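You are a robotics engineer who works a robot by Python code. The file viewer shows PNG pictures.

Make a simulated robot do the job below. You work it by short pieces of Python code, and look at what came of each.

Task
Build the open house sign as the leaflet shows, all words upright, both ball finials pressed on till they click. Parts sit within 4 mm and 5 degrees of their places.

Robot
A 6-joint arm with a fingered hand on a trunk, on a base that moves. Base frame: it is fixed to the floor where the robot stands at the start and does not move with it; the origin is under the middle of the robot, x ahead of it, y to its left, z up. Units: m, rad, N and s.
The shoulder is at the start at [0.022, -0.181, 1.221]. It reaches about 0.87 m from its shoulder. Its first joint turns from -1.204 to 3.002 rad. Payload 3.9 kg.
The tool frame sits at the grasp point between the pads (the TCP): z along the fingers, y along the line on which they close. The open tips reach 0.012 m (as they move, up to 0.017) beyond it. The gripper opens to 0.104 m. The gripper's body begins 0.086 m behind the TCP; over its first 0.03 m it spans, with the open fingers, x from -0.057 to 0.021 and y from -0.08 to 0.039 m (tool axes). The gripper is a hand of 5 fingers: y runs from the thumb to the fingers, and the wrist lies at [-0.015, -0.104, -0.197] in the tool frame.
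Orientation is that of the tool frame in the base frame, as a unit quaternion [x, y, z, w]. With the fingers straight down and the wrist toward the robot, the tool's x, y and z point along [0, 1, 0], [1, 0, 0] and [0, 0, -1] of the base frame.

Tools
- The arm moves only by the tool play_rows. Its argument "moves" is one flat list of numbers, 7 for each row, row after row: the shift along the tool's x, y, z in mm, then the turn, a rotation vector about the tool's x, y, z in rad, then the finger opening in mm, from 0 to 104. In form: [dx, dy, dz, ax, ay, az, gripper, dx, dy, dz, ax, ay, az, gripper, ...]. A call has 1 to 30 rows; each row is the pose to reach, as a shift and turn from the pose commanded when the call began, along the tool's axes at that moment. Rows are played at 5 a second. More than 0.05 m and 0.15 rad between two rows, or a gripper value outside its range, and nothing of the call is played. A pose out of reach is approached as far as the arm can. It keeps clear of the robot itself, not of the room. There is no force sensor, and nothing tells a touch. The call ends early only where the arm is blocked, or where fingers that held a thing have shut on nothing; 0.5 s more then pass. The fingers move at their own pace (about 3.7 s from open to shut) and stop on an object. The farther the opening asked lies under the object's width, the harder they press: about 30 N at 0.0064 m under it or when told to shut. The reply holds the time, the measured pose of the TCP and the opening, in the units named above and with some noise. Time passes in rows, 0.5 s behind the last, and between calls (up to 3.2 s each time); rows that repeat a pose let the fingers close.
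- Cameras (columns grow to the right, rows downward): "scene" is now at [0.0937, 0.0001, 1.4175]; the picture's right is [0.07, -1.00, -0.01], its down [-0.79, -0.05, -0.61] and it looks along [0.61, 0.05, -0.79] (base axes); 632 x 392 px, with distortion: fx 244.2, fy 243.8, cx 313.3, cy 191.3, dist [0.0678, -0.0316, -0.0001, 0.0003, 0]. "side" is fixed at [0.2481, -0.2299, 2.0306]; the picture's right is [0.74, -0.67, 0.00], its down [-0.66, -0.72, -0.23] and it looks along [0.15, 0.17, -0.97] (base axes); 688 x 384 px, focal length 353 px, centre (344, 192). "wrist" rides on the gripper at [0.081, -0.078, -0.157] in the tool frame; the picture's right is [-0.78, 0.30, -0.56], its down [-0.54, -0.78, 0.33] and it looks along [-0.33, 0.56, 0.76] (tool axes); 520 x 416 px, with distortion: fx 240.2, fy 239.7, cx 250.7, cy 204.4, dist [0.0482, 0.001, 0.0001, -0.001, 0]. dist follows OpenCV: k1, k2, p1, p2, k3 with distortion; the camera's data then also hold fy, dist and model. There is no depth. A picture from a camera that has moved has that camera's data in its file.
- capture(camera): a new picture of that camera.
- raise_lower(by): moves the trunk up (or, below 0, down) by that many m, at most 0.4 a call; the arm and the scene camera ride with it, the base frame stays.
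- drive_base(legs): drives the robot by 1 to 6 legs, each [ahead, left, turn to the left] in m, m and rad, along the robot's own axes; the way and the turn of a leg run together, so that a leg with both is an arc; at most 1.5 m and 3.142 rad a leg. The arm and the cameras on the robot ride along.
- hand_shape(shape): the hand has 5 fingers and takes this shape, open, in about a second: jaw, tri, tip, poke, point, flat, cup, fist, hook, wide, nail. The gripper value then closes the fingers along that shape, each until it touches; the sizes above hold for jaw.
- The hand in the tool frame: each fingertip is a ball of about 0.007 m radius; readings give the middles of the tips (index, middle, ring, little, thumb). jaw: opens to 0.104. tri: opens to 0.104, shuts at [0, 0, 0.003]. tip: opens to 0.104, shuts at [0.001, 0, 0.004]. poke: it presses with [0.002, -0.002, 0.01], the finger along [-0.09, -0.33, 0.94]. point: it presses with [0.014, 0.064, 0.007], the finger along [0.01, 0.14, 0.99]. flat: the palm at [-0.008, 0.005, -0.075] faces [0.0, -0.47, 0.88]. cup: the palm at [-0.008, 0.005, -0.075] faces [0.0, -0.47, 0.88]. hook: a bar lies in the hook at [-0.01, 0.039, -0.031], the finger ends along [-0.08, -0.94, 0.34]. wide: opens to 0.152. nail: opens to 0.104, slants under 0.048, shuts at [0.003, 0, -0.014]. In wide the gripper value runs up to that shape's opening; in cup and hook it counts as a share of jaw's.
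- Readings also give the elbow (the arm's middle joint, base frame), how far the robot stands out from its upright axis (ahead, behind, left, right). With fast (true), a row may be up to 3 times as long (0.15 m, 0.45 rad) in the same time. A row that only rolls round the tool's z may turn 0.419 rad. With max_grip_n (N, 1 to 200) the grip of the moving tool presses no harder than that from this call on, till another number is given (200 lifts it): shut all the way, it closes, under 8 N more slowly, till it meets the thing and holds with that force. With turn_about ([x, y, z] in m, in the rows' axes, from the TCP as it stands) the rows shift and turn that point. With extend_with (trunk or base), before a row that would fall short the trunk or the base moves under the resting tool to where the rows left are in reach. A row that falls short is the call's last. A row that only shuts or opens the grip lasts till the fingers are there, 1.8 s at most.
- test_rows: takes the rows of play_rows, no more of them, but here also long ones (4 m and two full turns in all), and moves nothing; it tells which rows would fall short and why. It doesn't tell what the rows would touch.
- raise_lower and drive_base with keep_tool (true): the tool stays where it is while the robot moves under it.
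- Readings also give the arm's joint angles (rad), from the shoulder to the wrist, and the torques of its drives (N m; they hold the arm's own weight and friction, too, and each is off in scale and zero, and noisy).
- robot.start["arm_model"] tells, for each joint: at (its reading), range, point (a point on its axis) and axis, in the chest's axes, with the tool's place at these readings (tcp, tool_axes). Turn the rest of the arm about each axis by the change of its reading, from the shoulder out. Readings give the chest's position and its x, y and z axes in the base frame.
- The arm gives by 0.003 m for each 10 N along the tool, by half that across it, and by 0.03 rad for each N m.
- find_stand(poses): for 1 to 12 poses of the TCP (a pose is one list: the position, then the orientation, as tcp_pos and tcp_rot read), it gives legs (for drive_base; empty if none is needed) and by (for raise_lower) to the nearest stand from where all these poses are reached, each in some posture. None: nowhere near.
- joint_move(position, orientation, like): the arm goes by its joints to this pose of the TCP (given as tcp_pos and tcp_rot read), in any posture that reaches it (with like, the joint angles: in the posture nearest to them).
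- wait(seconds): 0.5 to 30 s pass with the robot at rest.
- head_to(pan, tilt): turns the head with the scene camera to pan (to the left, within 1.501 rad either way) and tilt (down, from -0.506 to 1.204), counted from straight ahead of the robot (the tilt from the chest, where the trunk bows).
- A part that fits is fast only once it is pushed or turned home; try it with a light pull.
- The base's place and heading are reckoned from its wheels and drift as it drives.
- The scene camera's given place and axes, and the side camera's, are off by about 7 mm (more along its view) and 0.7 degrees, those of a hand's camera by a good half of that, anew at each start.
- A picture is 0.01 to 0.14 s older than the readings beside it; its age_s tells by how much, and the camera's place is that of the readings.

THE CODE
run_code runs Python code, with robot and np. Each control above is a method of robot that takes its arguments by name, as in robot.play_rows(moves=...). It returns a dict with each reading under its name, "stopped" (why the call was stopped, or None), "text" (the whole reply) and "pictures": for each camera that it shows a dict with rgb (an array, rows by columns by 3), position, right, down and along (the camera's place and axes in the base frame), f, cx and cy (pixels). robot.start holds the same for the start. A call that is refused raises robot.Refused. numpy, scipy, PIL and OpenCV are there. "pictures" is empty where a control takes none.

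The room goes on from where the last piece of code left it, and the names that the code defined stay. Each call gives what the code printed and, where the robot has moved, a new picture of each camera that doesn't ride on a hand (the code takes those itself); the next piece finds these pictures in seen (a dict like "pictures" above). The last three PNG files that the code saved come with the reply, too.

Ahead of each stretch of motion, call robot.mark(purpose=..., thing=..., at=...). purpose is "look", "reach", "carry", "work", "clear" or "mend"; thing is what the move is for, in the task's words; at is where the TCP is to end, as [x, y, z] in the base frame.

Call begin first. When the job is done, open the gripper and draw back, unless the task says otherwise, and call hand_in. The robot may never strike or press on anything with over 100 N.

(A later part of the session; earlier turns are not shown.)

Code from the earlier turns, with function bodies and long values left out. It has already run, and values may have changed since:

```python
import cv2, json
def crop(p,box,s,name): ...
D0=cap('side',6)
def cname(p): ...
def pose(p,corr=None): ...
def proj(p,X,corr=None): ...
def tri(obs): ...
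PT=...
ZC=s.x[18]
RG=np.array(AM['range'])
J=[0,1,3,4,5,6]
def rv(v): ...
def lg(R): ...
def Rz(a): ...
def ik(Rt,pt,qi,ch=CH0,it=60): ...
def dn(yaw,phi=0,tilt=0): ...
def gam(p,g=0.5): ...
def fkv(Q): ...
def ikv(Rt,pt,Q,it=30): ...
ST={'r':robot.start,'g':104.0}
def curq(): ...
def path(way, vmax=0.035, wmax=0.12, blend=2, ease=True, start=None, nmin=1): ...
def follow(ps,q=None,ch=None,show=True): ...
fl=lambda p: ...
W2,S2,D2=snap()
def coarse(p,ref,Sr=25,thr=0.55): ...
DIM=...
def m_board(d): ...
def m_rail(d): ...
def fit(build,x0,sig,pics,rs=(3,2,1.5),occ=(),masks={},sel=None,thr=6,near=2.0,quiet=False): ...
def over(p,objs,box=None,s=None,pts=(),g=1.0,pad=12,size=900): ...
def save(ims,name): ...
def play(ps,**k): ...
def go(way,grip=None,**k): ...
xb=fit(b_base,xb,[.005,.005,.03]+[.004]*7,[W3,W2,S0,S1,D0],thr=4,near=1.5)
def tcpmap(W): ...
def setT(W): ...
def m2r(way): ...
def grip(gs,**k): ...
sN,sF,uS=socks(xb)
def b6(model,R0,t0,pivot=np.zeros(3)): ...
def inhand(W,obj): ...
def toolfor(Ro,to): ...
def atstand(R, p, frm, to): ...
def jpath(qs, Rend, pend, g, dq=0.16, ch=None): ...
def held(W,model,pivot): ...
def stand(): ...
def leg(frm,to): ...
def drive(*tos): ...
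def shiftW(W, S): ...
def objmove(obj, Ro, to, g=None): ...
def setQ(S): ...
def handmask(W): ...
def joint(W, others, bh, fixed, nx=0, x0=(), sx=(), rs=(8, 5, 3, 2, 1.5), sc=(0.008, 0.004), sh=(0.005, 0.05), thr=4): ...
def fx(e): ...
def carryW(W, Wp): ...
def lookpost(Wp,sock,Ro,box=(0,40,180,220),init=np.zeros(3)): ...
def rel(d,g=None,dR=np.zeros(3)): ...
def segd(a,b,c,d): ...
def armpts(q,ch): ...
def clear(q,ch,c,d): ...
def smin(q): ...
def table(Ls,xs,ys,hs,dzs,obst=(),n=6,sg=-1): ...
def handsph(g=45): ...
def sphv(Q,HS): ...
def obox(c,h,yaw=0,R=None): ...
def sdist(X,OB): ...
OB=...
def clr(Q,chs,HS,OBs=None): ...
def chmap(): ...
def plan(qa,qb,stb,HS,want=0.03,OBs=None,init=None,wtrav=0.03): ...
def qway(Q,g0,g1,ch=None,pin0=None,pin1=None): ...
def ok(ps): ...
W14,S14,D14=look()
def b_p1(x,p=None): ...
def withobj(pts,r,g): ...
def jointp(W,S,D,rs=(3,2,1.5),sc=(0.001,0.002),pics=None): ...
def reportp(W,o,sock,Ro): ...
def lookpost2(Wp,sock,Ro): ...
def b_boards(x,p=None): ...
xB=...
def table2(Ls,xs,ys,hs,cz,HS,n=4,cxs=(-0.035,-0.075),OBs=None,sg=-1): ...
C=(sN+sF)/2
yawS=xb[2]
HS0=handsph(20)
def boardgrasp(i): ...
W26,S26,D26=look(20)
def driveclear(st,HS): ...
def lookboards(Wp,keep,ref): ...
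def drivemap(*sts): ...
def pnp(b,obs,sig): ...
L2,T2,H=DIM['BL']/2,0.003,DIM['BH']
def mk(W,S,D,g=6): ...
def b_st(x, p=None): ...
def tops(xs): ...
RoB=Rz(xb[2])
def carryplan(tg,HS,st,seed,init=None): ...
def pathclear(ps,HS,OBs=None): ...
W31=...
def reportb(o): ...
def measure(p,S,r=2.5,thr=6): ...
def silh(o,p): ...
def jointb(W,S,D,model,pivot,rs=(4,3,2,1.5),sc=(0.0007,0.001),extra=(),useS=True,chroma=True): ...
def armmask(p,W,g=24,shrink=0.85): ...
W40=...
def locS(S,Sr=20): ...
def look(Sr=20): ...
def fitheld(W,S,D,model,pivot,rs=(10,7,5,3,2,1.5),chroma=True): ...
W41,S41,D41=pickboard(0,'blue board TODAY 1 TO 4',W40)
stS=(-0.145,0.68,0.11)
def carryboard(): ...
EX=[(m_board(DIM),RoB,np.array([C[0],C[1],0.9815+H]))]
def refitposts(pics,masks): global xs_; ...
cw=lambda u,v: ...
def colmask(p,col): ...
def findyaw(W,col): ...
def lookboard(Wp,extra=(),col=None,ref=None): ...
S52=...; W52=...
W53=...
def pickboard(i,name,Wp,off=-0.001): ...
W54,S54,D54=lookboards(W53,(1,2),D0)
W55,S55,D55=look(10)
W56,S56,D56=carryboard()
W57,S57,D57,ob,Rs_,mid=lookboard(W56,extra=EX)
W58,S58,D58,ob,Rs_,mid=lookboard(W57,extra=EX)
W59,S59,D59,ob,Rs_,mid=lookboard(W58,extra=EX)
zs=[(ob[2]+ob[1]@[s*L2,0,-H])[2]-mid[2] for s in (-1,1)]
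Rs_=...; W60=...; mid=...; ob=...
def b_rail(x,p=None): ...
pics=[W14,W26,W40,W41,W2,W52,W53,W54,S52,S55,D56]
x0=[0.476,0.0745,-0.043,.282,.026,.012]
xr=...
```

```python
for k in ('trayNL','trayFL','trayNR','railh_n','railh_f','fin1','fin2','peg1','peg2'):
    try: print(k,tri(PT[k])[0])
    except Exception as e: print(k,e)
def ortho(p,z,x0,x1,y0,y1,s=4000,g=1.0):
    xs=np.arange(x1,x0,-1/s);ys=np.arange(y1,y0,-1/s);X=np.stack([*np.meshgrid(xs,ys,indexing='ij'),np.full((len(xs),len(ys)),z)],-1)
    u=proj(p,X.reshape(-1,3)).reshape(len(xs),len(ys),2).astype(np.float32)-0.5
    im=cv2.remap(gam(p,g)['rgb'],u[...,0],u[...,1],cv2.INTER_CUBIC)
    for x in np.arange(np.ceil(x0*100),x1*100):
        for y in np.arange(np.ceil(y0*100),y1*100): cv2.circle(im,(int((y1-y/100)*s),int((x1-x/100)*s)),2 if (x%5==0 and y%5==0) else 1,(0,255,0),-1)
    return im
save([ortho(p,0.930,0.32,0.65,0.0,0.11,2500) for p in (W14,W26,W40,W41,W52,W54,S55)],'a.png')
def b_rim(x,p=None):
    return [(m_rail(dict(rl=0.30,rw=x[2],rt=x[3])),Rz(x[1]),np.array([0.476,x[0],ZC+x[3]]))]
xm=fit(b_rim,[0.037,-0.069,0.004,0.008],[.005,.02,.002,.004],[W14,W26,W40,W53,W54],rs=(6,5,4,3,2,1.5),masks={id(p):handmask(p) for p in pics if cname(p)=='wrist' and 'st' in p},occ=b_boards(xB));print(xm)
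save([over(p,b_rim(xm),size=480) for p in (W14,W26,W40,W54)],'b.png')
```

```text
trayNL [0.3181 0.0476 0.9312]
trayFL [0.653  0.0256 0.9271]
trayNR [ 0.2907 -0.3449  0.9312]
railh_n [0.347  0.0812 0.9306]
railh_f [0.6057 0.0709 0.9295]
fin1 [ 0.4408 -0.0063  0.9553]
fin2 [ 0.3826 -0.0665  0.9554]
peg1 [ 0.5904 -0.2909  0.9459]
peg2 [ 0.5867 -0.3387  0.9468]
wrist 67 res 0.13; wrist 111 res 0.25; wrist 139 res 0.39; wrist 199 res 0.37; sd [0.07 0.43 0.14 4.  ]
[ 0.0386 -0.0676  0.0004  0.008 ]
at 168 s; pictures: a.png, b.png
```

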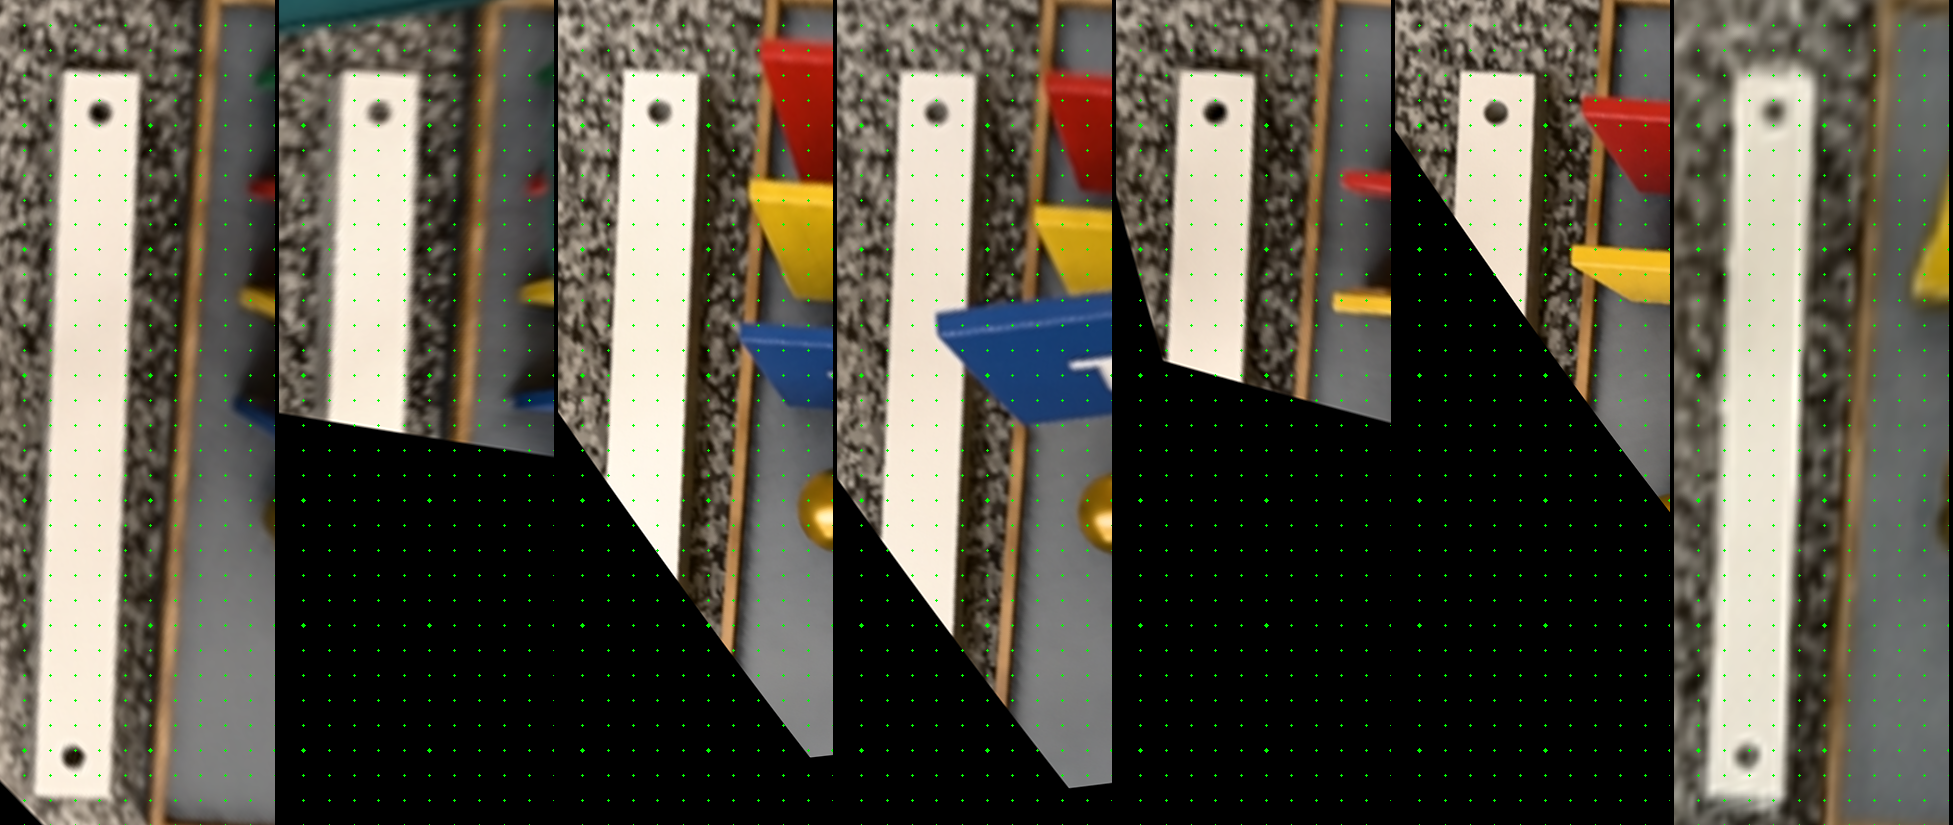

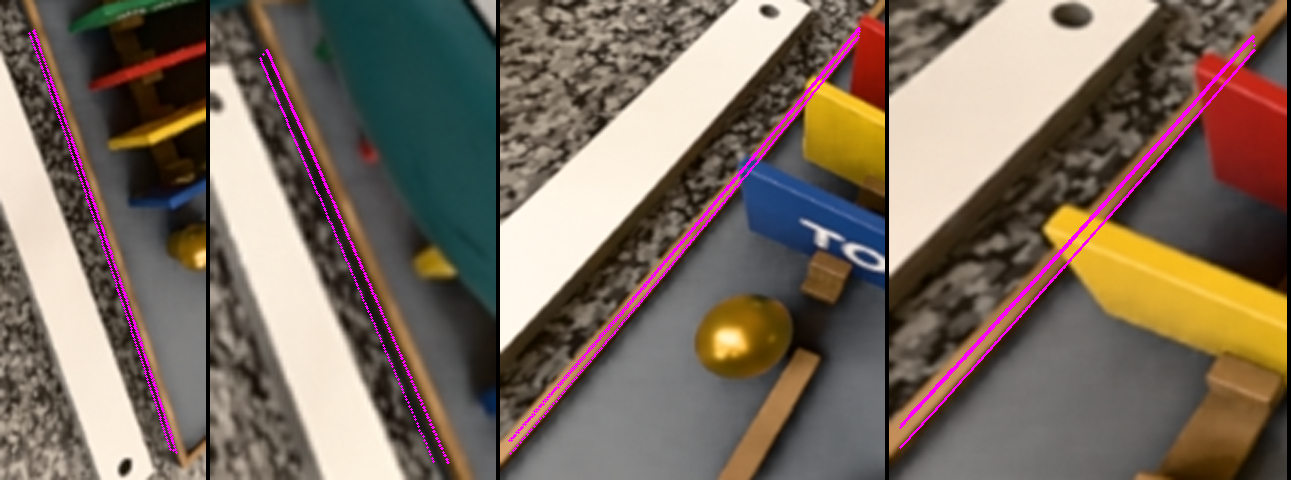

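```python
DIM.update(rl=0.290,rw=0.030,rt=0.012)
OB['sign']=obox([C[0],C[1],1.072],[.12,.003,.091],xb[2])
OB['boards']=obox([0.5236,-0.1044,0.96],[.003,.12,.034],-.069)
print(RG)
pr=np.array([0.4764,0.0755,ZC+0.0115]);OBr={k:v for k,v in OB.items() if k not in ('counter','fin')}
for yw in (np.pi/2,-np.pi/2):
    print(yw);Rr=dn(xr[2]+yw)
    table2([(Rr,pr),(Rr,pr+[0,0,0.05]),(Rr,pr+[0,0,0.12])],[-0.02,-0.08,-0.14],np.arange(-0.3,0.7,0.1),np.arange(-0.4,0.9,0.2),1.347,handsph(37),n=6,OBs=OBr)
print('place')
for yw in (-np.pi/2,np.pi/2):
    Rp=dn(yawS+yw);Ls=[(Rp,np.array([C[0],C[1],z])) for z in (1.24,1.21,1.18)]
    if yw<0: table2(Ls,[stS[0]],[stS[1]],[stS[2]],1.347,HS0);table2(Ls,[-0.08,-0.12,-0.16],np.arange(0.5,0.9,0.06),np.arange(-0.3,0.5,0.1),1.347,HS0)
    else: table2(Ls,[-0.02,-0.08],np.arange(-0.3,0.4,0.1),np.arange(0,1.4,0.2),1.347,HS0)
```

```text
[[-1.1519  2.9671]
 [-0.4014  2.5656]
 [ 0.      0.    ]
 [ 0.0349  2.5133]
 [-2.8623  2.8623]
 [-2.0071  2.0071]
 [-3.002   3.002 ]]
1.5707963267948966
  0.42 [-0.14  0.    0.8 ] m0.51 s0.076 c0.037| m0.42 s0.085 c0.037| [ 0.3   0.63  0.    1.5   1.07 -1.34 -0.77]
  0.37 [-0.08  0.    0.8 ] m0.54 s0.061 c0.037| m0.46 s0.081 c0.037| [ 0.1   0.66  0.    1.77  1.05 -1.29 -0.6 ]
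  0.36 [-0.14 -0.1   0.8 ] m0.36 s0.094 c0.037| m0.40 s0.071 c0.037| [ 0.53  0.36  0.    1.3   0.8  -1.4  -0.8 ]
  0.35 [-0.08  0.1   0.6 ] m0.47 s0.071 c0.037| m0.35 s0.086 c0.037| [ 0.19  0.62  0.    1.7   1.11 -1.42 -0.81]
  0.35 [-0.14  0.2   0.6 ] m0.55 s0.058 c0.037| m0.39 s0.067 c0.037| [ 0.26  0.82  0.    1.39  1.36 -1.39 -1.08]
  0.31 [-0.08 -0.1   0.8 ] m0.31 s0.098 c0.037| m0.33 s0.107 c0.037| [ 0.36  0.32  0.    1.58  0.74 -1.44 -0.67]
-1.5707963267948966
  -0.79 [-0.02  0.6   0.  ] m0.21 s0.085 c-0.038| m0.23 s0.057 c-0.039| [ 0.58  0.36  0.    1.   -0.33 -1.51  1.43]
  -0.83 [-0.02  0.5   0.  ] m0.08 s0.107 c-0.040| m0.17 s0.086 c-0.042| [ 0.51  0.18  0.    1.19 -0.49 -1.66  1.47]
  -0.86 [-0.08  0.6   0.2 ] m0.23 s0.064 c-0.042| m-0.00 s0.030 c-0.043| [ 0.59  0.54  0.    0.86 -0.2  -1.47  1.52]
  -0.86 [-0.02  0.5  -0.2 ] m0.11 s0.088 c-0.039| m0.11 s0.053 c-0.043| [ 0.68 -0.04  0.    0.93 -0.67 -1.52  1.44]
  -0.89 [-0.02  0.4   0.  ] m0.03 s0.116 c-0.042| m0.09 s0.096 c-0.044| [ 0.49 -0.04  0.    1.24 -0.68 -1.73  1.52]
  -0.91 [-0.02  0.6   0.2 ] m0.09 s0.064 c-0.045| m0.16 s0.077 c-0.043| [ 0.28  0.65  0.    1.26 -0.03 -1.63  1.6 ]
place
  0.13 [-0.14  0.68  0.11] m0.32 s0.080 c0.059| m0.13 s0.045 c0.059| [ 1.21  0.3   0.    0.96 -0.31 -1.68  0.62]
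  0.33 [-0.08  0.74  0.3 ] m0.55 s0.054 c0.059| m0.34 s0.058 c0.059| [-0.25  2.01  0.    1.69  1.3  -1.16  1.54]
  0.32 [-0.08  0.8   0.2 ] m0.35 s0.053 c0.059| m0.35 s0.067 c0.059| [-0.49  2.22  0.    1.48  1.55 -0.88  1.39]
  0.31 [-0.12  0.68  0.4 ] m0.51 s0.057 c0.059| m0.31 s0.060 c0.059| [-0.29  2.05  0.    1.69  1.33 -1.19  1.64]
  0.30 [-0.12  0.74  0.3 ] m0.35 s0.057 c0.059| m0.30 s0.069 c0.059| [-0.48  2.22  0.    1.5   1.52 -0.95  1.5 ]
  0.01 [-0.08  0.1   1.2 ] m0.25 s0.021 c0.059| m0.01 s0.051 c0.059| [ 0.58  1.35  0.    1.57  1.92 -1.76 -0.84]
  -9.00 [-0.02 -0.3   0.  ] m-9.00 s0.004 c0.550| m-9.00 s0.004 c0.562| [ 2.36 -0.4   0.    0.03 -1.83  1.72 -3.  ]
  -9.00 [-0.02 -0.3   0.4 ] m-9.00 s0.023 c0.117| m-9.00 s0.038 c0.129| [ 1.73 -0.4   0.    0.03  0.54 -1.4  -0.97]
  -9.00 [-0.02 -0.3   0.2 ] m-9.00 s0.038 c0.197| m-9.00 s0.038 c0.226| [ 1.63 -0.4   0.    0.63 -0.58 -2.01 -1.93]
at 168 s; pictures: none, as the robot has not moved
```

```python
Rr=dn(xr[2]+np.pi/2)
for h in (0.2,0.3,0.4,0.5,0.6):
    table2([(Rr,pr),(Rr,pr+[0,0,0.05]),(Rr,pr+[0,0,0.12])],[-0.05,-0.08,-0.11,-0.14],np.arange(0,0.35,0.05),[h],1.347,handsph(37),n=2,OBs=OBr)
print('place')
def table3(Ls,xs,ys,hs,q0,cz=1.347,n=5,cxs=(-0.035,-0.075)):
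    sts=[(x,y,h) for x in xs for y in ys for h in hs];sc_=np.full(len(sts),9.);info={}
    for cx in cxs:
        chs=[(Rz(h),Rz(h)@[cx,-0.01,cz]+[x,y,0]) for x,y,h in sts];Q=np.tile(q0,(len(sts),1));mm=np.full(len(sts),9.);sm=mm.copy();Qs=None
        for R,p in Ls:
            Q,e=ikv(np.array([c[0].T@R for c in chs]),np.array([c[0].T@(np.array(p)-c[1]) for c in chs]),Q,25)
            if Qs is None: Qs=Q.copy()
            m=np.minimum(np.minimum(Q-RG[:,0],RG[:,1]-Q)[:,J].min(1),np.minimum(Q[:,3]-.45,Q[:,1]+.15));m[(e>1e-3)|(Q[:,1]>1.3)]=-9;mm=np.minimum(mm,m)
            _,pp,pts,axs=fkv(Q);sm=np.minimum(sm,np.linalg.svd(np.concatenate([np.cross(axs,pp[:,None]-pts),0.25*axs],2),compute_uv=False)[:,-1])
        sc_=np.minimum(sc_,np.minimum(mm,sm*6));info[cx]=(mm,sm,Qs)
    for i in np.argsort(-sc_)[:n]:
        print('  %.2f'%sc_[i],np.round(sts[i],2),*['m%.2f s%.3f|'%(v[0][i],v[1][i]) for v in info.values()],info[cxs[0]][2][i].round(2))
Rp=dn(yawS-np.pi/2);Ls=[(Rp,np.array([C[0],C[1],z])) for z in (1.24,1.21,1.18)]
table3(Ls,np.arange(-0.18,-0.04,0.02),np.arange(0.5,0.9,0.03),np.arange(-0.3,0.5,0.05),curq(),n=8)
```

```text
0.13 [-0.11  0.1   0.2 ] m0.13 s0.078 c0.037| m0.16 s0.032 c0.037| [ 0.74  0.02  0.    1.06  0.64 -1.61 -1.25]
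  0.10 [-0.11  0.15  0.2 ] m0.10 s0.079 c0.037| m0.20 s0.038 c0.037| [ 0.71  0.12  0.    1.1   0.73 -1.65 -1.28]
  0.20 [-0.05  0.3   0.3 ] m0.31 s0.073 c0.037| m0.20 s0.079 c0.037| [ 0.3   0.67  0.    1.51  1.27 -1.59 -1.18]
  0.16 [-0.05  0.25  0.3 ] m0.24 s0.083 c0.037| m0.16 s0.088 c0.037| [ 0.32  0.54  0.    1.56  1.15 -1.63 -1.11]
  0.32 [-0.05  0.25  0.4 ] m0.50 s0.061 c0.037| m0.32 s0.077 c0.037| [ 0.16  0.74  0.    1.65  1.32 -1.47 -1.04]
  0.28 [-0.08  0.3   0.4 ] m0.44 s0.061 c0.037| m0.28 s0.070 c0.037| [ 0.26  0.79  0.    1.44  1.38 -1.5  -1.2 ]
  0.36 [-0.08  0.2   0.5 ] m0.53 s0.062 c0.037| m0.36 s0.077 c0.037| [ 0.18  0.74  0.    1.62  1.29 -1.42 -0.97]
  0.34 [-0.11  0.25  0.5 ] m0.50 s0.059 c0.037| m0.34 s0.069 c0.037| [ 0.25  0.81  0.    1.42  1.37 -1.44 -1.13]
  0.38 [-0.11  0.15  0.6 ] m0.55 s0.063 c0.037| m0.39 s0.078 c0.037| [ 0.2   0.74  0.    1.57  1.26 -1.38 -0.93]
  0.36 [-0.05  0.1   0.6 ] m0.48 s0.060 c0.037| m0.39 s0.079 c0.037| [ 0.08  0.64  0.    1.83  1.11 -1.38 -0.74]
place
  0.32 [-0.06  0.86  0.15] m0.33 s0.062| m0.39 s0.054| [ 1.03  0.78  0.    1.13  0.12 -1.68  0.49]
  0.32 [-0.08  0.83  0.15] m0.32 s0.067| m0.36 s0.055| [ 1.07  0.7   0.    1.1   0.03 -1.69  0.5 ]
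  0.31 [-0.06  0.83  0.05] m0.31 s0.076| m0.35 s0.058| [ 1.11  0.57  0.    1.1  -0.04 -1.69  0.47]
  0.31 [-0.06  0.77 -0.1 ] m0.31 s0.090| m0.31 s0.061| [ 1.17  0.26  0.    1.08 -0.23 -1.7   0.48]
  0.30 [-0.06  0.86  0.2 ] m0.30 s0.054| m0.42 s0.055| [ 0.94  0.89  0.    1.19  0.21 -1.7   0.55]
  0.30 [-0.14  0.77  0.3 ] m0.31 s0.063| m0.32 s0.051| [ 1.07  0.74  0.    1.06 -0.01 -1.7   0.59]
  0.30 [-0.12  0.8   0.3 ] m0.30 s0.057| m0.40 s0.052| [ 1.    0.84  0.    1.12  0.1  -1.7   0.59]
  0.30 [-0.12  0.77  0.2 ] m0.30 s0.072| m0.32 s0.055| [ 1.1   0.61  0.    1.08 -0.08 -1.71  0.56]
at 168 s; pictures: none, as the robot has not moved
```

```python
stR=(-0.07,0.22,0.45)
cha,sta=chmap();setT(W60);R,t=tcpmap(W60)
Rt,pt=atstand(Rr,pr,stR,sta);print(pt,t)
Rm=dn(0.2);pm=np.array([0.50,0.33,1.24])
g_=ST['g'];ST['g']=20
ps=[rel([0,0,0],20)]+path(m2r([(R,t+[0,0,0.035],20),(Rm,pm,38)]),start=ST['cmd'],vmax=0.022,wmax=0.13,blend=2);ST['g']=g_
c=pathclear(ps[2:],handsph(30));ok(ps)
q=follow(ps,show=False)
chs=[atstand(*cha,sta,sta+(np.array(stR)-sta)*f) for f in np.linspace(0,1,16)];print(clr(np.tile(q,(16,1)),chs,handsph(38)).min(1).round(3))
Rm2,pm2=atstand(Rm,pm,sta,stR);print(pm2)
ps2=path([(Rr,pr+[0,0,0.09],38),(Rr,pr+[0,0,0.03],38)],start=(Rm2,pm2),vmax=0.03,wmax=0.12)
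for cx in (-0.035,-0.075):
    ch=(Rz(stR[2]),Rz(stR[2])@[cx,-0.01,1.347]+[stR[0],stR[1],0]);Q=[];qq=q
    for R_,p_,g in ps2: qq=ik(R_,p_,qq,ch)[0];Q.append(qq)
    print(np.array(Q).round(2)[::2],clr(np.array(Q),[ch]*len(Q),handsph(38)).min(1).round(3))
```

```text
tcp in map [0.5223 0.2818 1.1523] cmd-map mm [  2.2 -57.1  -3.4] mrad [ -0.6  -0.8 -65.8]
[0.3178 0.3642 0.9298] [0.5223 0.2818 1.1523]
path clear [0.009 0.019 0.022 0.026 0.032 0.038 0.044 0.05  0.058 0.064 0.067] marg 0.31 [ 1.14  0.48  0.    1.14  0.49 -1.69 -0.25]
13 every row is in reach
rows 13 max err 0.0001 min margin 0.31 max dq 0.12 [ 1.14  0.48  0.    1.14  0.49 -1.69 -0.25]
[0.067 0.063 0.062 0.062 0.065 0.072 0.083 0.084 0.076 0.071 0.067 0.069 0.073 0.078 0.087 0.099]
[0.6595 0.1048 1.24  ]
[[ 1.07  0.47  0.    1.3   0.52 -1.77 -0.21]
 [ 0.89  0.57  0.    1.48  0.74 -1.77 -0.26]
 [ 0.71  0.67  0.    1.61  0.98 -1.71 -0.34]
 [ 0.53  0.77  0.    1.7   1.17 -1.63 -0.46]
 [ 0.38  0.84  0.    1.76  1.32 -1.55 -0.62]
 [ 0.25  0.86  0.    1.77  1.4  -1.51 -0.8 ]
 [ 0.21  0.79  0.    1.71  1.35 -1.49 -0.92]] [0.102 0.113 0.129 0.147 0.136 0.128 0.111 0.09  0.072 0.061 0.054 0.042 0.031 0.026]
[[ 1.21  0.4   0.    1.02  0.42 -1.65 -0.31]
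 [ 1.03  0.47  0.    1.24  0.62 -1.7  -0.38]
 [ 0.85  0.55  0.    1.4   0.83 -1.71 -0.46]
 [ 0.69  0.63  0.    1.51  1.02 -1.69 -0.57]
 [ 0.55  0.68  0.    1.58  1.17 -1.66 -0.71]
 [ 0.43  0.7   0.    1.6   1.26 -1.64 -0.88]
 [ 0.38  0.66  0.    1.54  1.22 -1.59 -0.99]] [0.115 0.117 0.123 0.135 0.136 0.128 0.111 0.09  0.072 0.061 0.054 0.042 0.031 0.026]
at 168 s; pictures: scene, side
```

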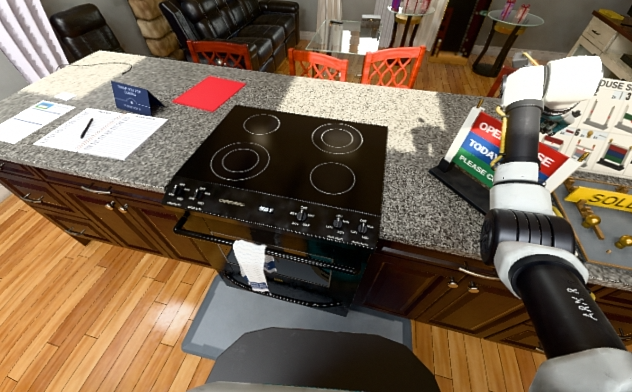

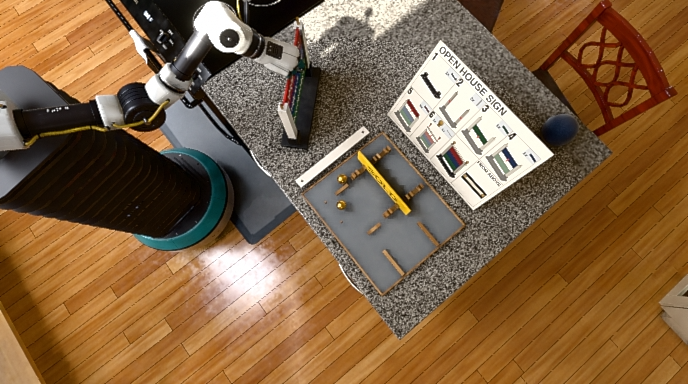

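```python
Rm=dn(0.25);pm=np.array([0.485,0.335,1.238])
g_=ST['g'];ST['g']=20
ps=[rel([0,0,0],20)]+path(m2r([(R,t+[0,0,0.038],20),(Rm,pm,38)]),start=ST['cmd'],vmax=0.022,wmax=0.13,blend=2);ST['g']=g_
c=pathclear(ps[3:],handsph(30))
if ok(ps) and c>0.01:
    robot.mark(purpose='clear',thing='red board OPEN HOUSE',at=fl(ps[-1][1]))
    play(ps);W61,S61,D61=look(10);carryW(W61,W60);coarse(W61,W31,10)
    if driveclear(stR,handsph(38))>0.03:
        robot.mark(purpose='reach',thing='top rail',at=fl(m2r([(Rr,pr,0)])[0][1]))
        drivemap(stR);W62,S62,D62=look(22);coarse(W62,D0,12);print(chmap()[1]);crop(W61,(0,0,520,416),2,'a.png');crop(W62,(0,0,520,416),2,'b.png')
```

```text
path clear [0.019 0.022 0.025 0.03  0.035 0.04  0.047 0.054 0.062 0.068 0.072] marg 0.27 [ 1.08  0.51  0.    1.24  0.56 -1.74 -0.25]
14 every row is in reach
t 171.8 stop None tcp [0.4884, 0.2774, 1.2362] w 0.0374 q [1.082, 0.501, 0.0, 1.262, 0.552, -1.754, -0.244] tq [19.19, 4.98, 1.01, 5.24, -0.34, 0.63, -0.1] base [-0.1208, 0.6699, 0.041]
  off mm [-2.4 -2.9  1.7] mrad [-3. -4.  3.]
scene 210 [-0.0001  0.0002 -0.0001 -0.0001 -0.0001  0.0001] 0.03357378381900844
scene 211 [ 0.     -0.0001  0.      0.     -0.0001  0.0001] 0.034843004664423916
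wrist 71 [-0.0004 -0.0007  0.0012 -0.0002 -0.0002  0.0024] 0.0372521460989077
drive clear [0.076 0.068 0.064 0.064 0.064 0.068 0.076 0.082 0.074 0.07  0.068 0.07  0.075 0.081 0.091 0.103]
t 175.6 stop None tcp [0.6336, 0.0503, 1.2326] w 0.0374 q [1.061, 0.478, 0.0, 1.356, 0.536, -1.805, -0.199] tq [18.64, 4.68, 1.04, 4.98, -0.35, 0.76, -0.11] base [-0.0736, 0.212, 0.383]
chest [-0.0998, 0.1956, 1.3459]
scene 230 [ 0.0021 -0.0072 -0.0003 -0.0003 -0.0043 -0.0047] 0.026719957178997333
scene 242 [ 0.0001  0.      0.0001 -0.0001 -0.     -0.    ] 0.028078983003794633
wrist 191 [-0.0009 -0.0016 -0.0007  0.0001  0.0004  0.0014] 0.05502432911497124
[-0.0688  0.2233  0.4542]
at 176 s; pictures: scene, side, a.png, b.png
```

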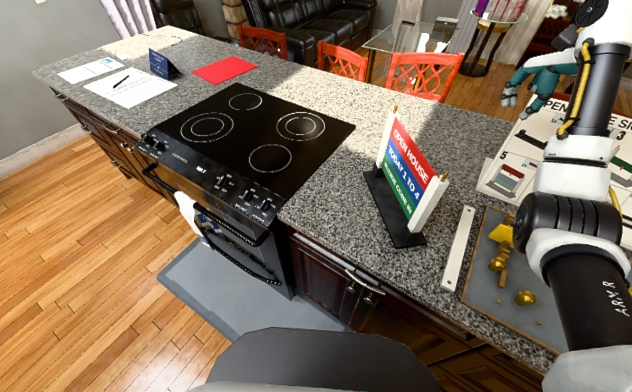

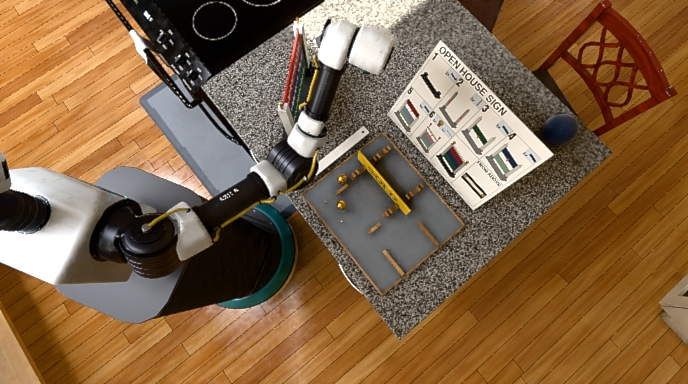

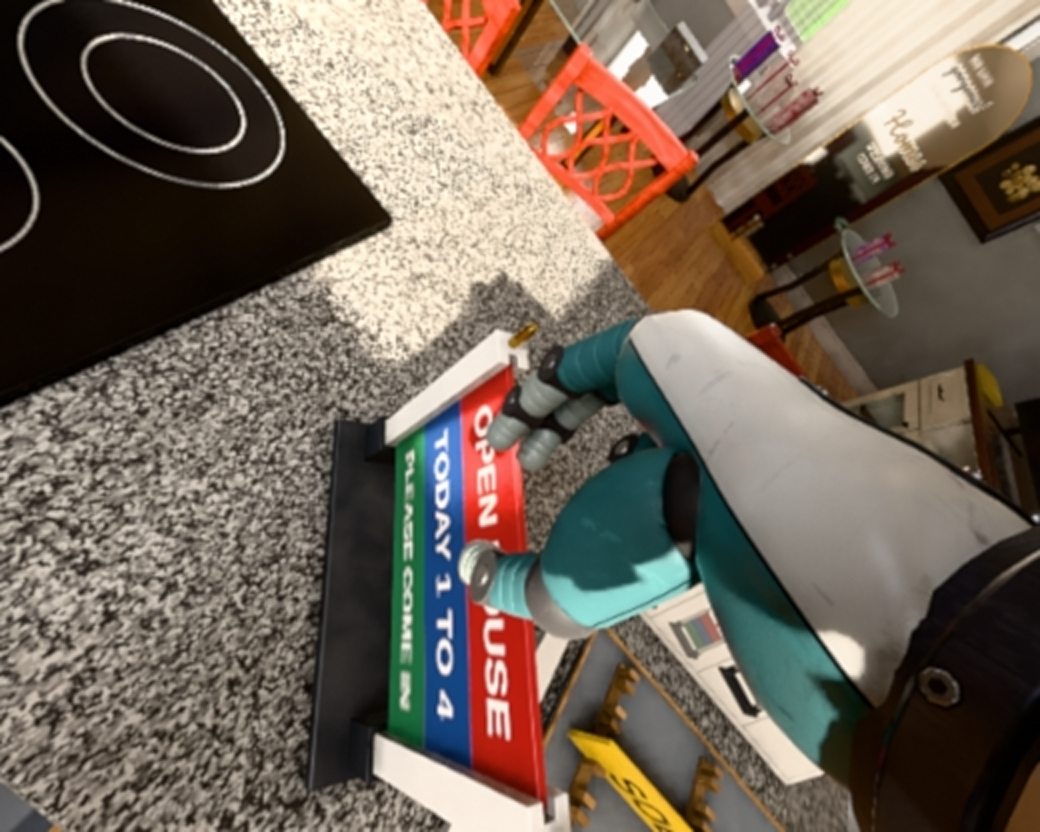

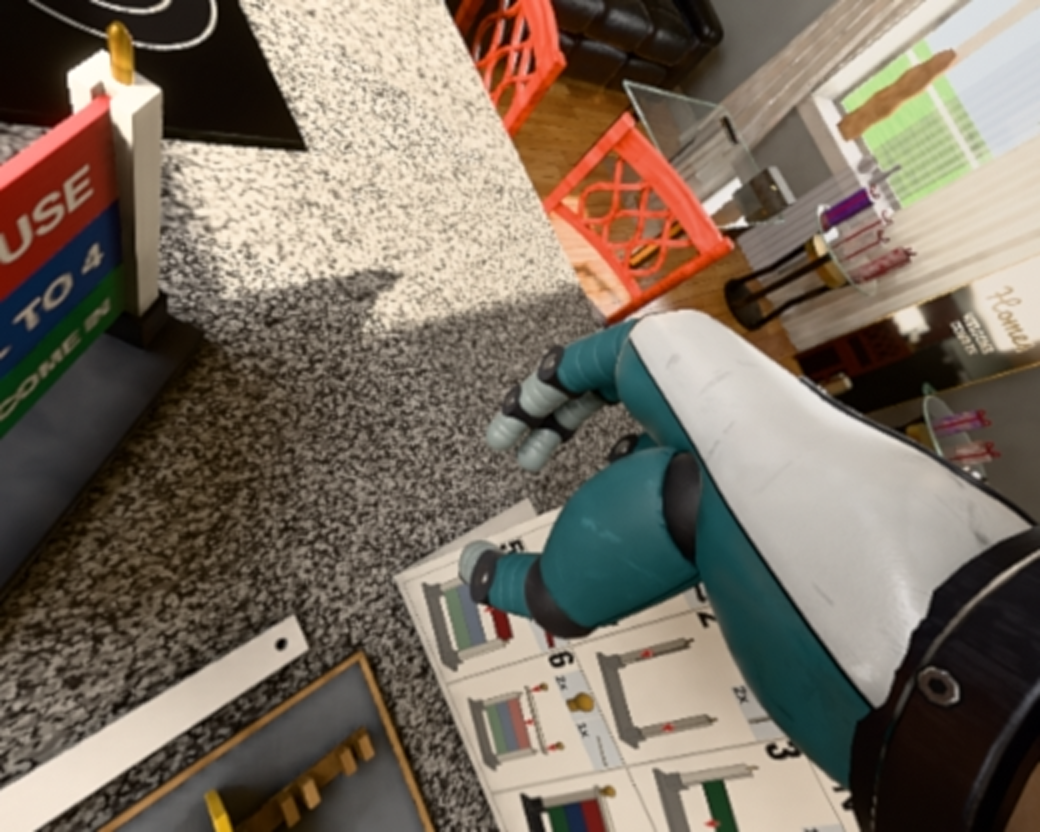

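```python
EX.append((m_board(DIM),RoB,np.array([C[0],C[1],0.9815+3*H+0.001])))
setT(W62)
ps=path(m2r([(Rr,pr+[0,0,0.085],38),(Rr,pr+[0,0,0.025],38)]),start=ST['cmd'],vmax=0.03,wmax=0.12)
c=pathclear(ps,handsph(38))
def lookobj(Wp,objs,ref,occ=()):
    W,S,D=look(10);carryW(W,Wp);coarse(W,ref,10)
    Rw,tw=pose(W);piv=tcpmap(W)[1]
    def b(x,p=None):
        Q=rv(x[3:6]);return [(m,Q.T@R,Q.T@(t-piv-x[:3])+piv) for m,R,t in objs]
    x=fit(b,np.zeros(6),[.0005]*3+[.001]*3,[W],masks={id(W):handmask(W)},occ=occ);print(x)
    R,t=tcpmap(W);tips=np.array(ST['r']['fingertips'])[[0,1,4]]@R.T+t
    save([over(W,objs,(0,0,520,416),s=2,pts=tips)],'a.png');setT(W);print(ST['r']['fingertips']);return W,S,D,tips
if c>0.015 and ok(ps+m2r([(Rr,pr,38)])):
    play(ps);W63,S63,D63,tips=lookobj(W62,b_rail(xr),W14);print(((tips-[xr[0],xr[1],ZC])@Rz(xr[2])*1000).round(1),lg(Rr@tcpmap(W63)[0].T))
```

```text
tcp in map [0.6464 0.112  1.2333] cmd-map mm [-12.8 -61.7  -0.7] mrad [  0.3   0.3 -72. ]
path clear [0.102 0.118 0.136 0.138 0.127 0.118 0.095 0.074 0.06  0.052 0.042 0.03  0.025] marg 0.21 [ 0.17  0.81  0.    1.68  1.36 -1.45 -0.96]
14 every row is in reach
t 179.4 stop None tcp [0.459, 0.0274, 0.9567] w 0.0375 q [0.164, 0.817, 0.0, 1.719, 1.358, -1.449, -0.929] tq [10.15, 11.41, 1.02, 4.5, -0.08, 0.42, -0.03] base [-0.0732, 0.2121, 0.383]
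  off mm [-2.3  1.2  2.5] mrad [ 2. -2.  2.]
scene 237 [ 0.      0.0001  0.     -0.0003 -0.      0.0001] 0.026583294524471057
scene 239 [ 0.      0.0001  0.     -0.0001  0.     -0.0001] 0.02737011853822935
wrist 4 [ 0.0005 -0.0009  0.0023  0.0008  0.0012 -0.0032] 0.04474854144845711
wrist 271 res 0.12; sd [0.1  0.07 0.15 0.97 0.86 0.42]
[ 0.0001  0.0003 -0.0008 -0.      0.0017 -0.0025]
tcp in map [0.474  0.0759 0.9579] cmd-map mm [-12.6 -49.6  -3.7] mrad [ -2.3   5.6 -74.8]
[[0.0087, 0.026, 0.0046], [-0.008, 0.0262, 0.0038], [-0.0248, -0.0063, -0.0545], [-0.0356, -0.0084, -0.0619], [-0.0007, -0.0277, 0.0024]]
[[-11.2  26.5  35. ]
 [  5.5  26.7  35.9]
 [ -1.6 -27.2  37.1]] [-0.0028  0.0052 -0.0028]
at 179 s; pictures: scene, side, a.png
```

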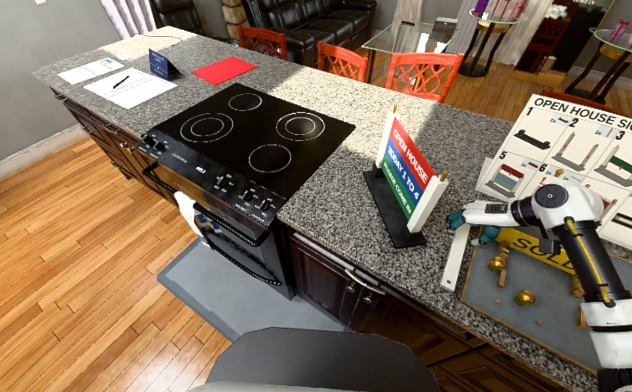

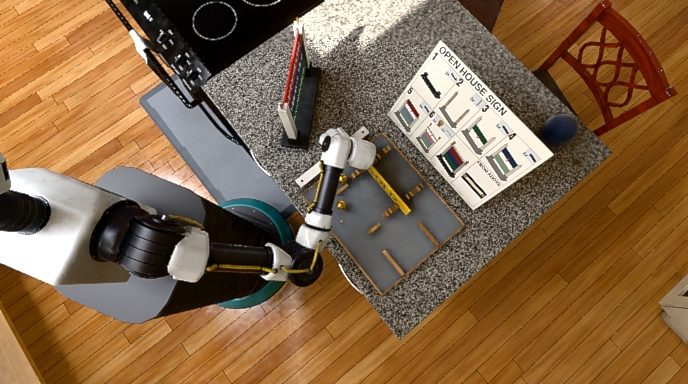

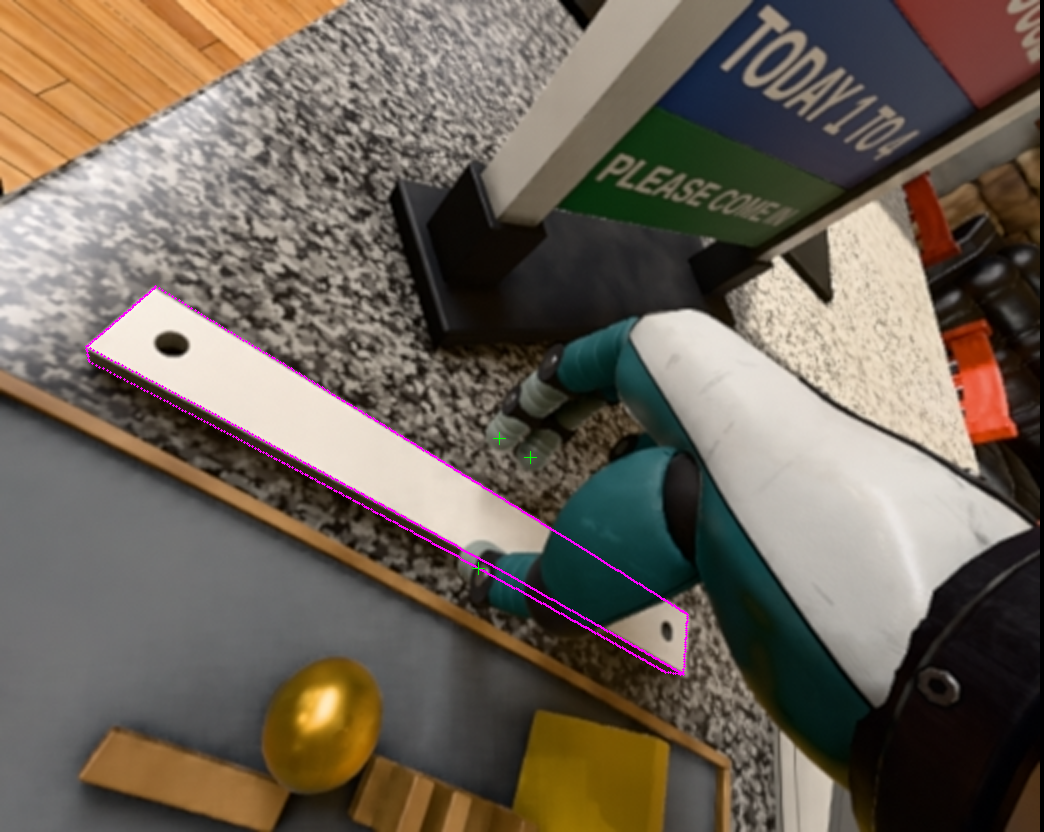

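```python
Rr=dn(xr[2]+np.pi/2,0.045,-0.03);pr=np.array([0.4764,0.0770,ZC+0.0112])
go(m2r([(Rr,pr+[0,0,0.014],38),(Rr,pr,38)]),vmax=0.008)
W64,S64,D64,tips=lookobj(W63,b_rail(xr),W63);print(((tips-[xr[0],xr[1],ZC])@Rz(xr[2])*1000).round(1),lg(Rr@tcpmap(W64)[0].T))
```

```text
t 181.1 stop None tcp [0.4595, 0.0283, 0.9295] w 0.0375 q [0.201, 0.75, 0.0, 1.595, 1.347, -1.475, -1.0] tq [11.39, 10.29, 1.05, 4.67, -0.09, 0.29, -0.11] base [-0.0732, 0.2121, 0.383]
  off mm [-4.2  1.2  3.6] mrad [ 2. -3.  2.]
scene 236 [-0.      0.     -0.     -0.0003  0.      0.    ] 0.028792788972310746
scene 238 [ 0. -0.  0. -0. -0. -0.] 0.02622102512782476
wrist 69 [-0.0011  0.0015 -0.0019  0.0002 -0.0005 -0.0002] 0.054308878500044955
wrist 260 res 0.12; sd [0.11 0.11 0.24 0.97 0.9  0.46]
[ 0.0002  0.0001 -0.0002 -0.0002  0.0012 -0.0026]
tcp in map [0.4763 0.0769 0.9297] cmd-map mm [-12.7 -49.8  -3.8] mrad [ -0.4   4.1 -72.6]
[[0.0087, 0.026, 0.0046], [-0.008, 0.0262, 0.0038], [-0.0248, -0.0063, -0.0545], [-0.0356, -0.0084, -0.0619], [-0.0007, -0.0277, 0.0024]]
[[ -8.9  27.7   7.9]
 [  7.8  27.9   7.9]
 [  0.4 -26.    8.1]] [ 0.002  -0.0015  0.0022]
at 181 s; pictures: scene, side, a.png
```

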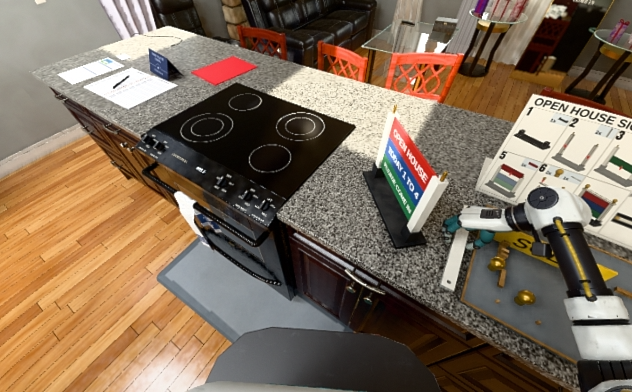

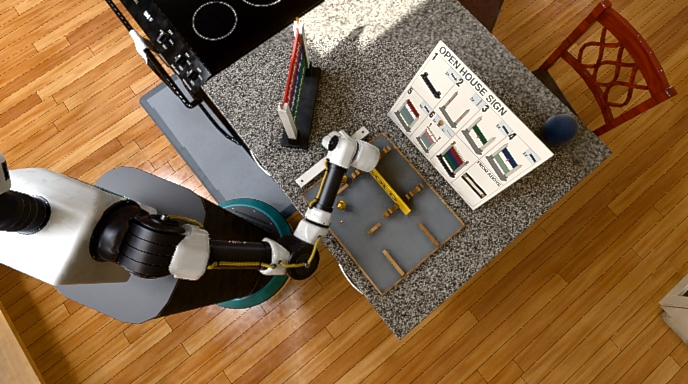

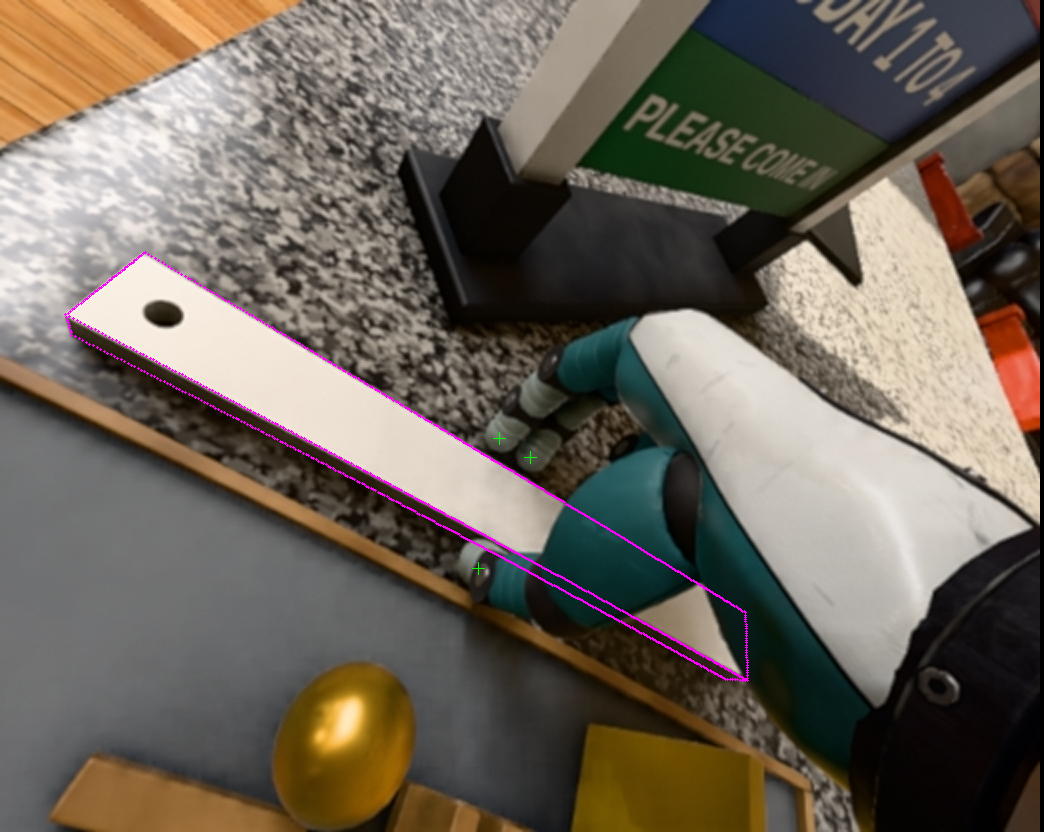

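```python
grip([18],max_grip_n=10)
robot.mark(purpose='carry',thing='top rail',at=[0.523,0.224,1.181])
go([rel([0,0,0.05])],vmax=0.009)
W65,S65,D65=look(10);carryW(W65,W64);coarse(W65,W63,10)
mR=m_rail(DIM);inhand(W64,(mR,Rz(xr[2]+np.pi),np.array([xr[0],xr[1],ZC+0.012])));print(ST['in'])
ob=fitheld(W65,S65,D65,mR,[0,0,-0.004],rs=(8,6,4,3,2,1.5),chroma=False);print(ST['in'],ST['r']['fingertips'],ob[1:])
save([over(W65,[ob],(0,0,520,416),s=2)],'b.png')
```

```text
t 182.5 stop None tcp [0.4595, 0.0284, 0.9295] w 0.0269 q [0.201, 0.749, 0.0, 1.595, 1.347, -1.475, -1.0] tq [11.18, 10.76, 0.98, 4.94, -0.02, 0.3, -0.07] base [-0.0732, 0.2121, 0.383]
  off mm [-4.2  1.3  3.6] mrad [ 2. -3.  2.]
[[0.0087, 0.0201, 0.0046], [-0.0089, 0.0214, 0.0034], [-0.0251, -0.007, -0.0609], [-0.0362, -0.0069, -0.0664], [0.0002, -0.0199, 0.0024]]
t 184.6 stop None tcp [0.4604, 0.028, 0.9788] w 0.0269 q [0.213, 0.843, 0.0, 1.698, 1.431, -1.496, -0.892] tq [10.72, 10.89, 1.03, 4.19, -0.06, 0.43, -0.1] base [-0.0732, 0.2121, 0.383]
  off mm [-3.3  0.9  2.9] mrad [ 2. -3.  2.]
scene 237 [-0.0001 -0.0001 -0.     -0.0002 -0.0001  0.0001] 0.029761026767857857
scene 237 [ 0.      0.0001 -0.     -0.0001  0.0001 -0.0001] 0.028018522926259948
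wrist 86 [-0.     -0.0007  0.0009 -0.0001  0.0016 -0.0011] 0.0516731237573822
(array([[ 0.9989, -0.0023,  0.0464],
       [-0.0036, -0.9996,  0.0279],
       [ 0.0463, -0.028 , -0.9985]]), array([-0.0001, -0.0016, -0.0007]))
wrist 184 res 0.32; sd [ 0.22  0.28  0.58 15.35  6.33  2.81]
wrist 170 res 0.19; scene 29 res 0.64; side 43 res 0.31; sd [ 0.18  0.18  0.38 13.34  4.45  1.98]
[-3.1073  0.0103 -0.0686] [-0.0058 -0.0061 -0.0136]
(array([[ 0.999 , -0.0059,  0.0443],
       [-0.0074, -0.9994,  0.0333],
       [ 0.044 , -0.0336, -0.9985]]), array([-0.0058, -0.0061, -0.0136])) [[0.0087, 0.0201, 0.0046], [-0.0089, 0.0214, 0.0034], [-0.0254, -0.0035, -0.0667], [-0.037, -0.005, -0.0702], [0.0002, -0.0199, 0.0024]] (array([[-0.9993, -0.0385,  0.0012],
       [ 0.0385, -0.9992,  0.0051],
       [ 0.001 ,  0.0051,  1.    ]]), array([0.4823, 0.0699, 0.9927]))
at 185 s; pictures: scene, side, a.png, b.png
```

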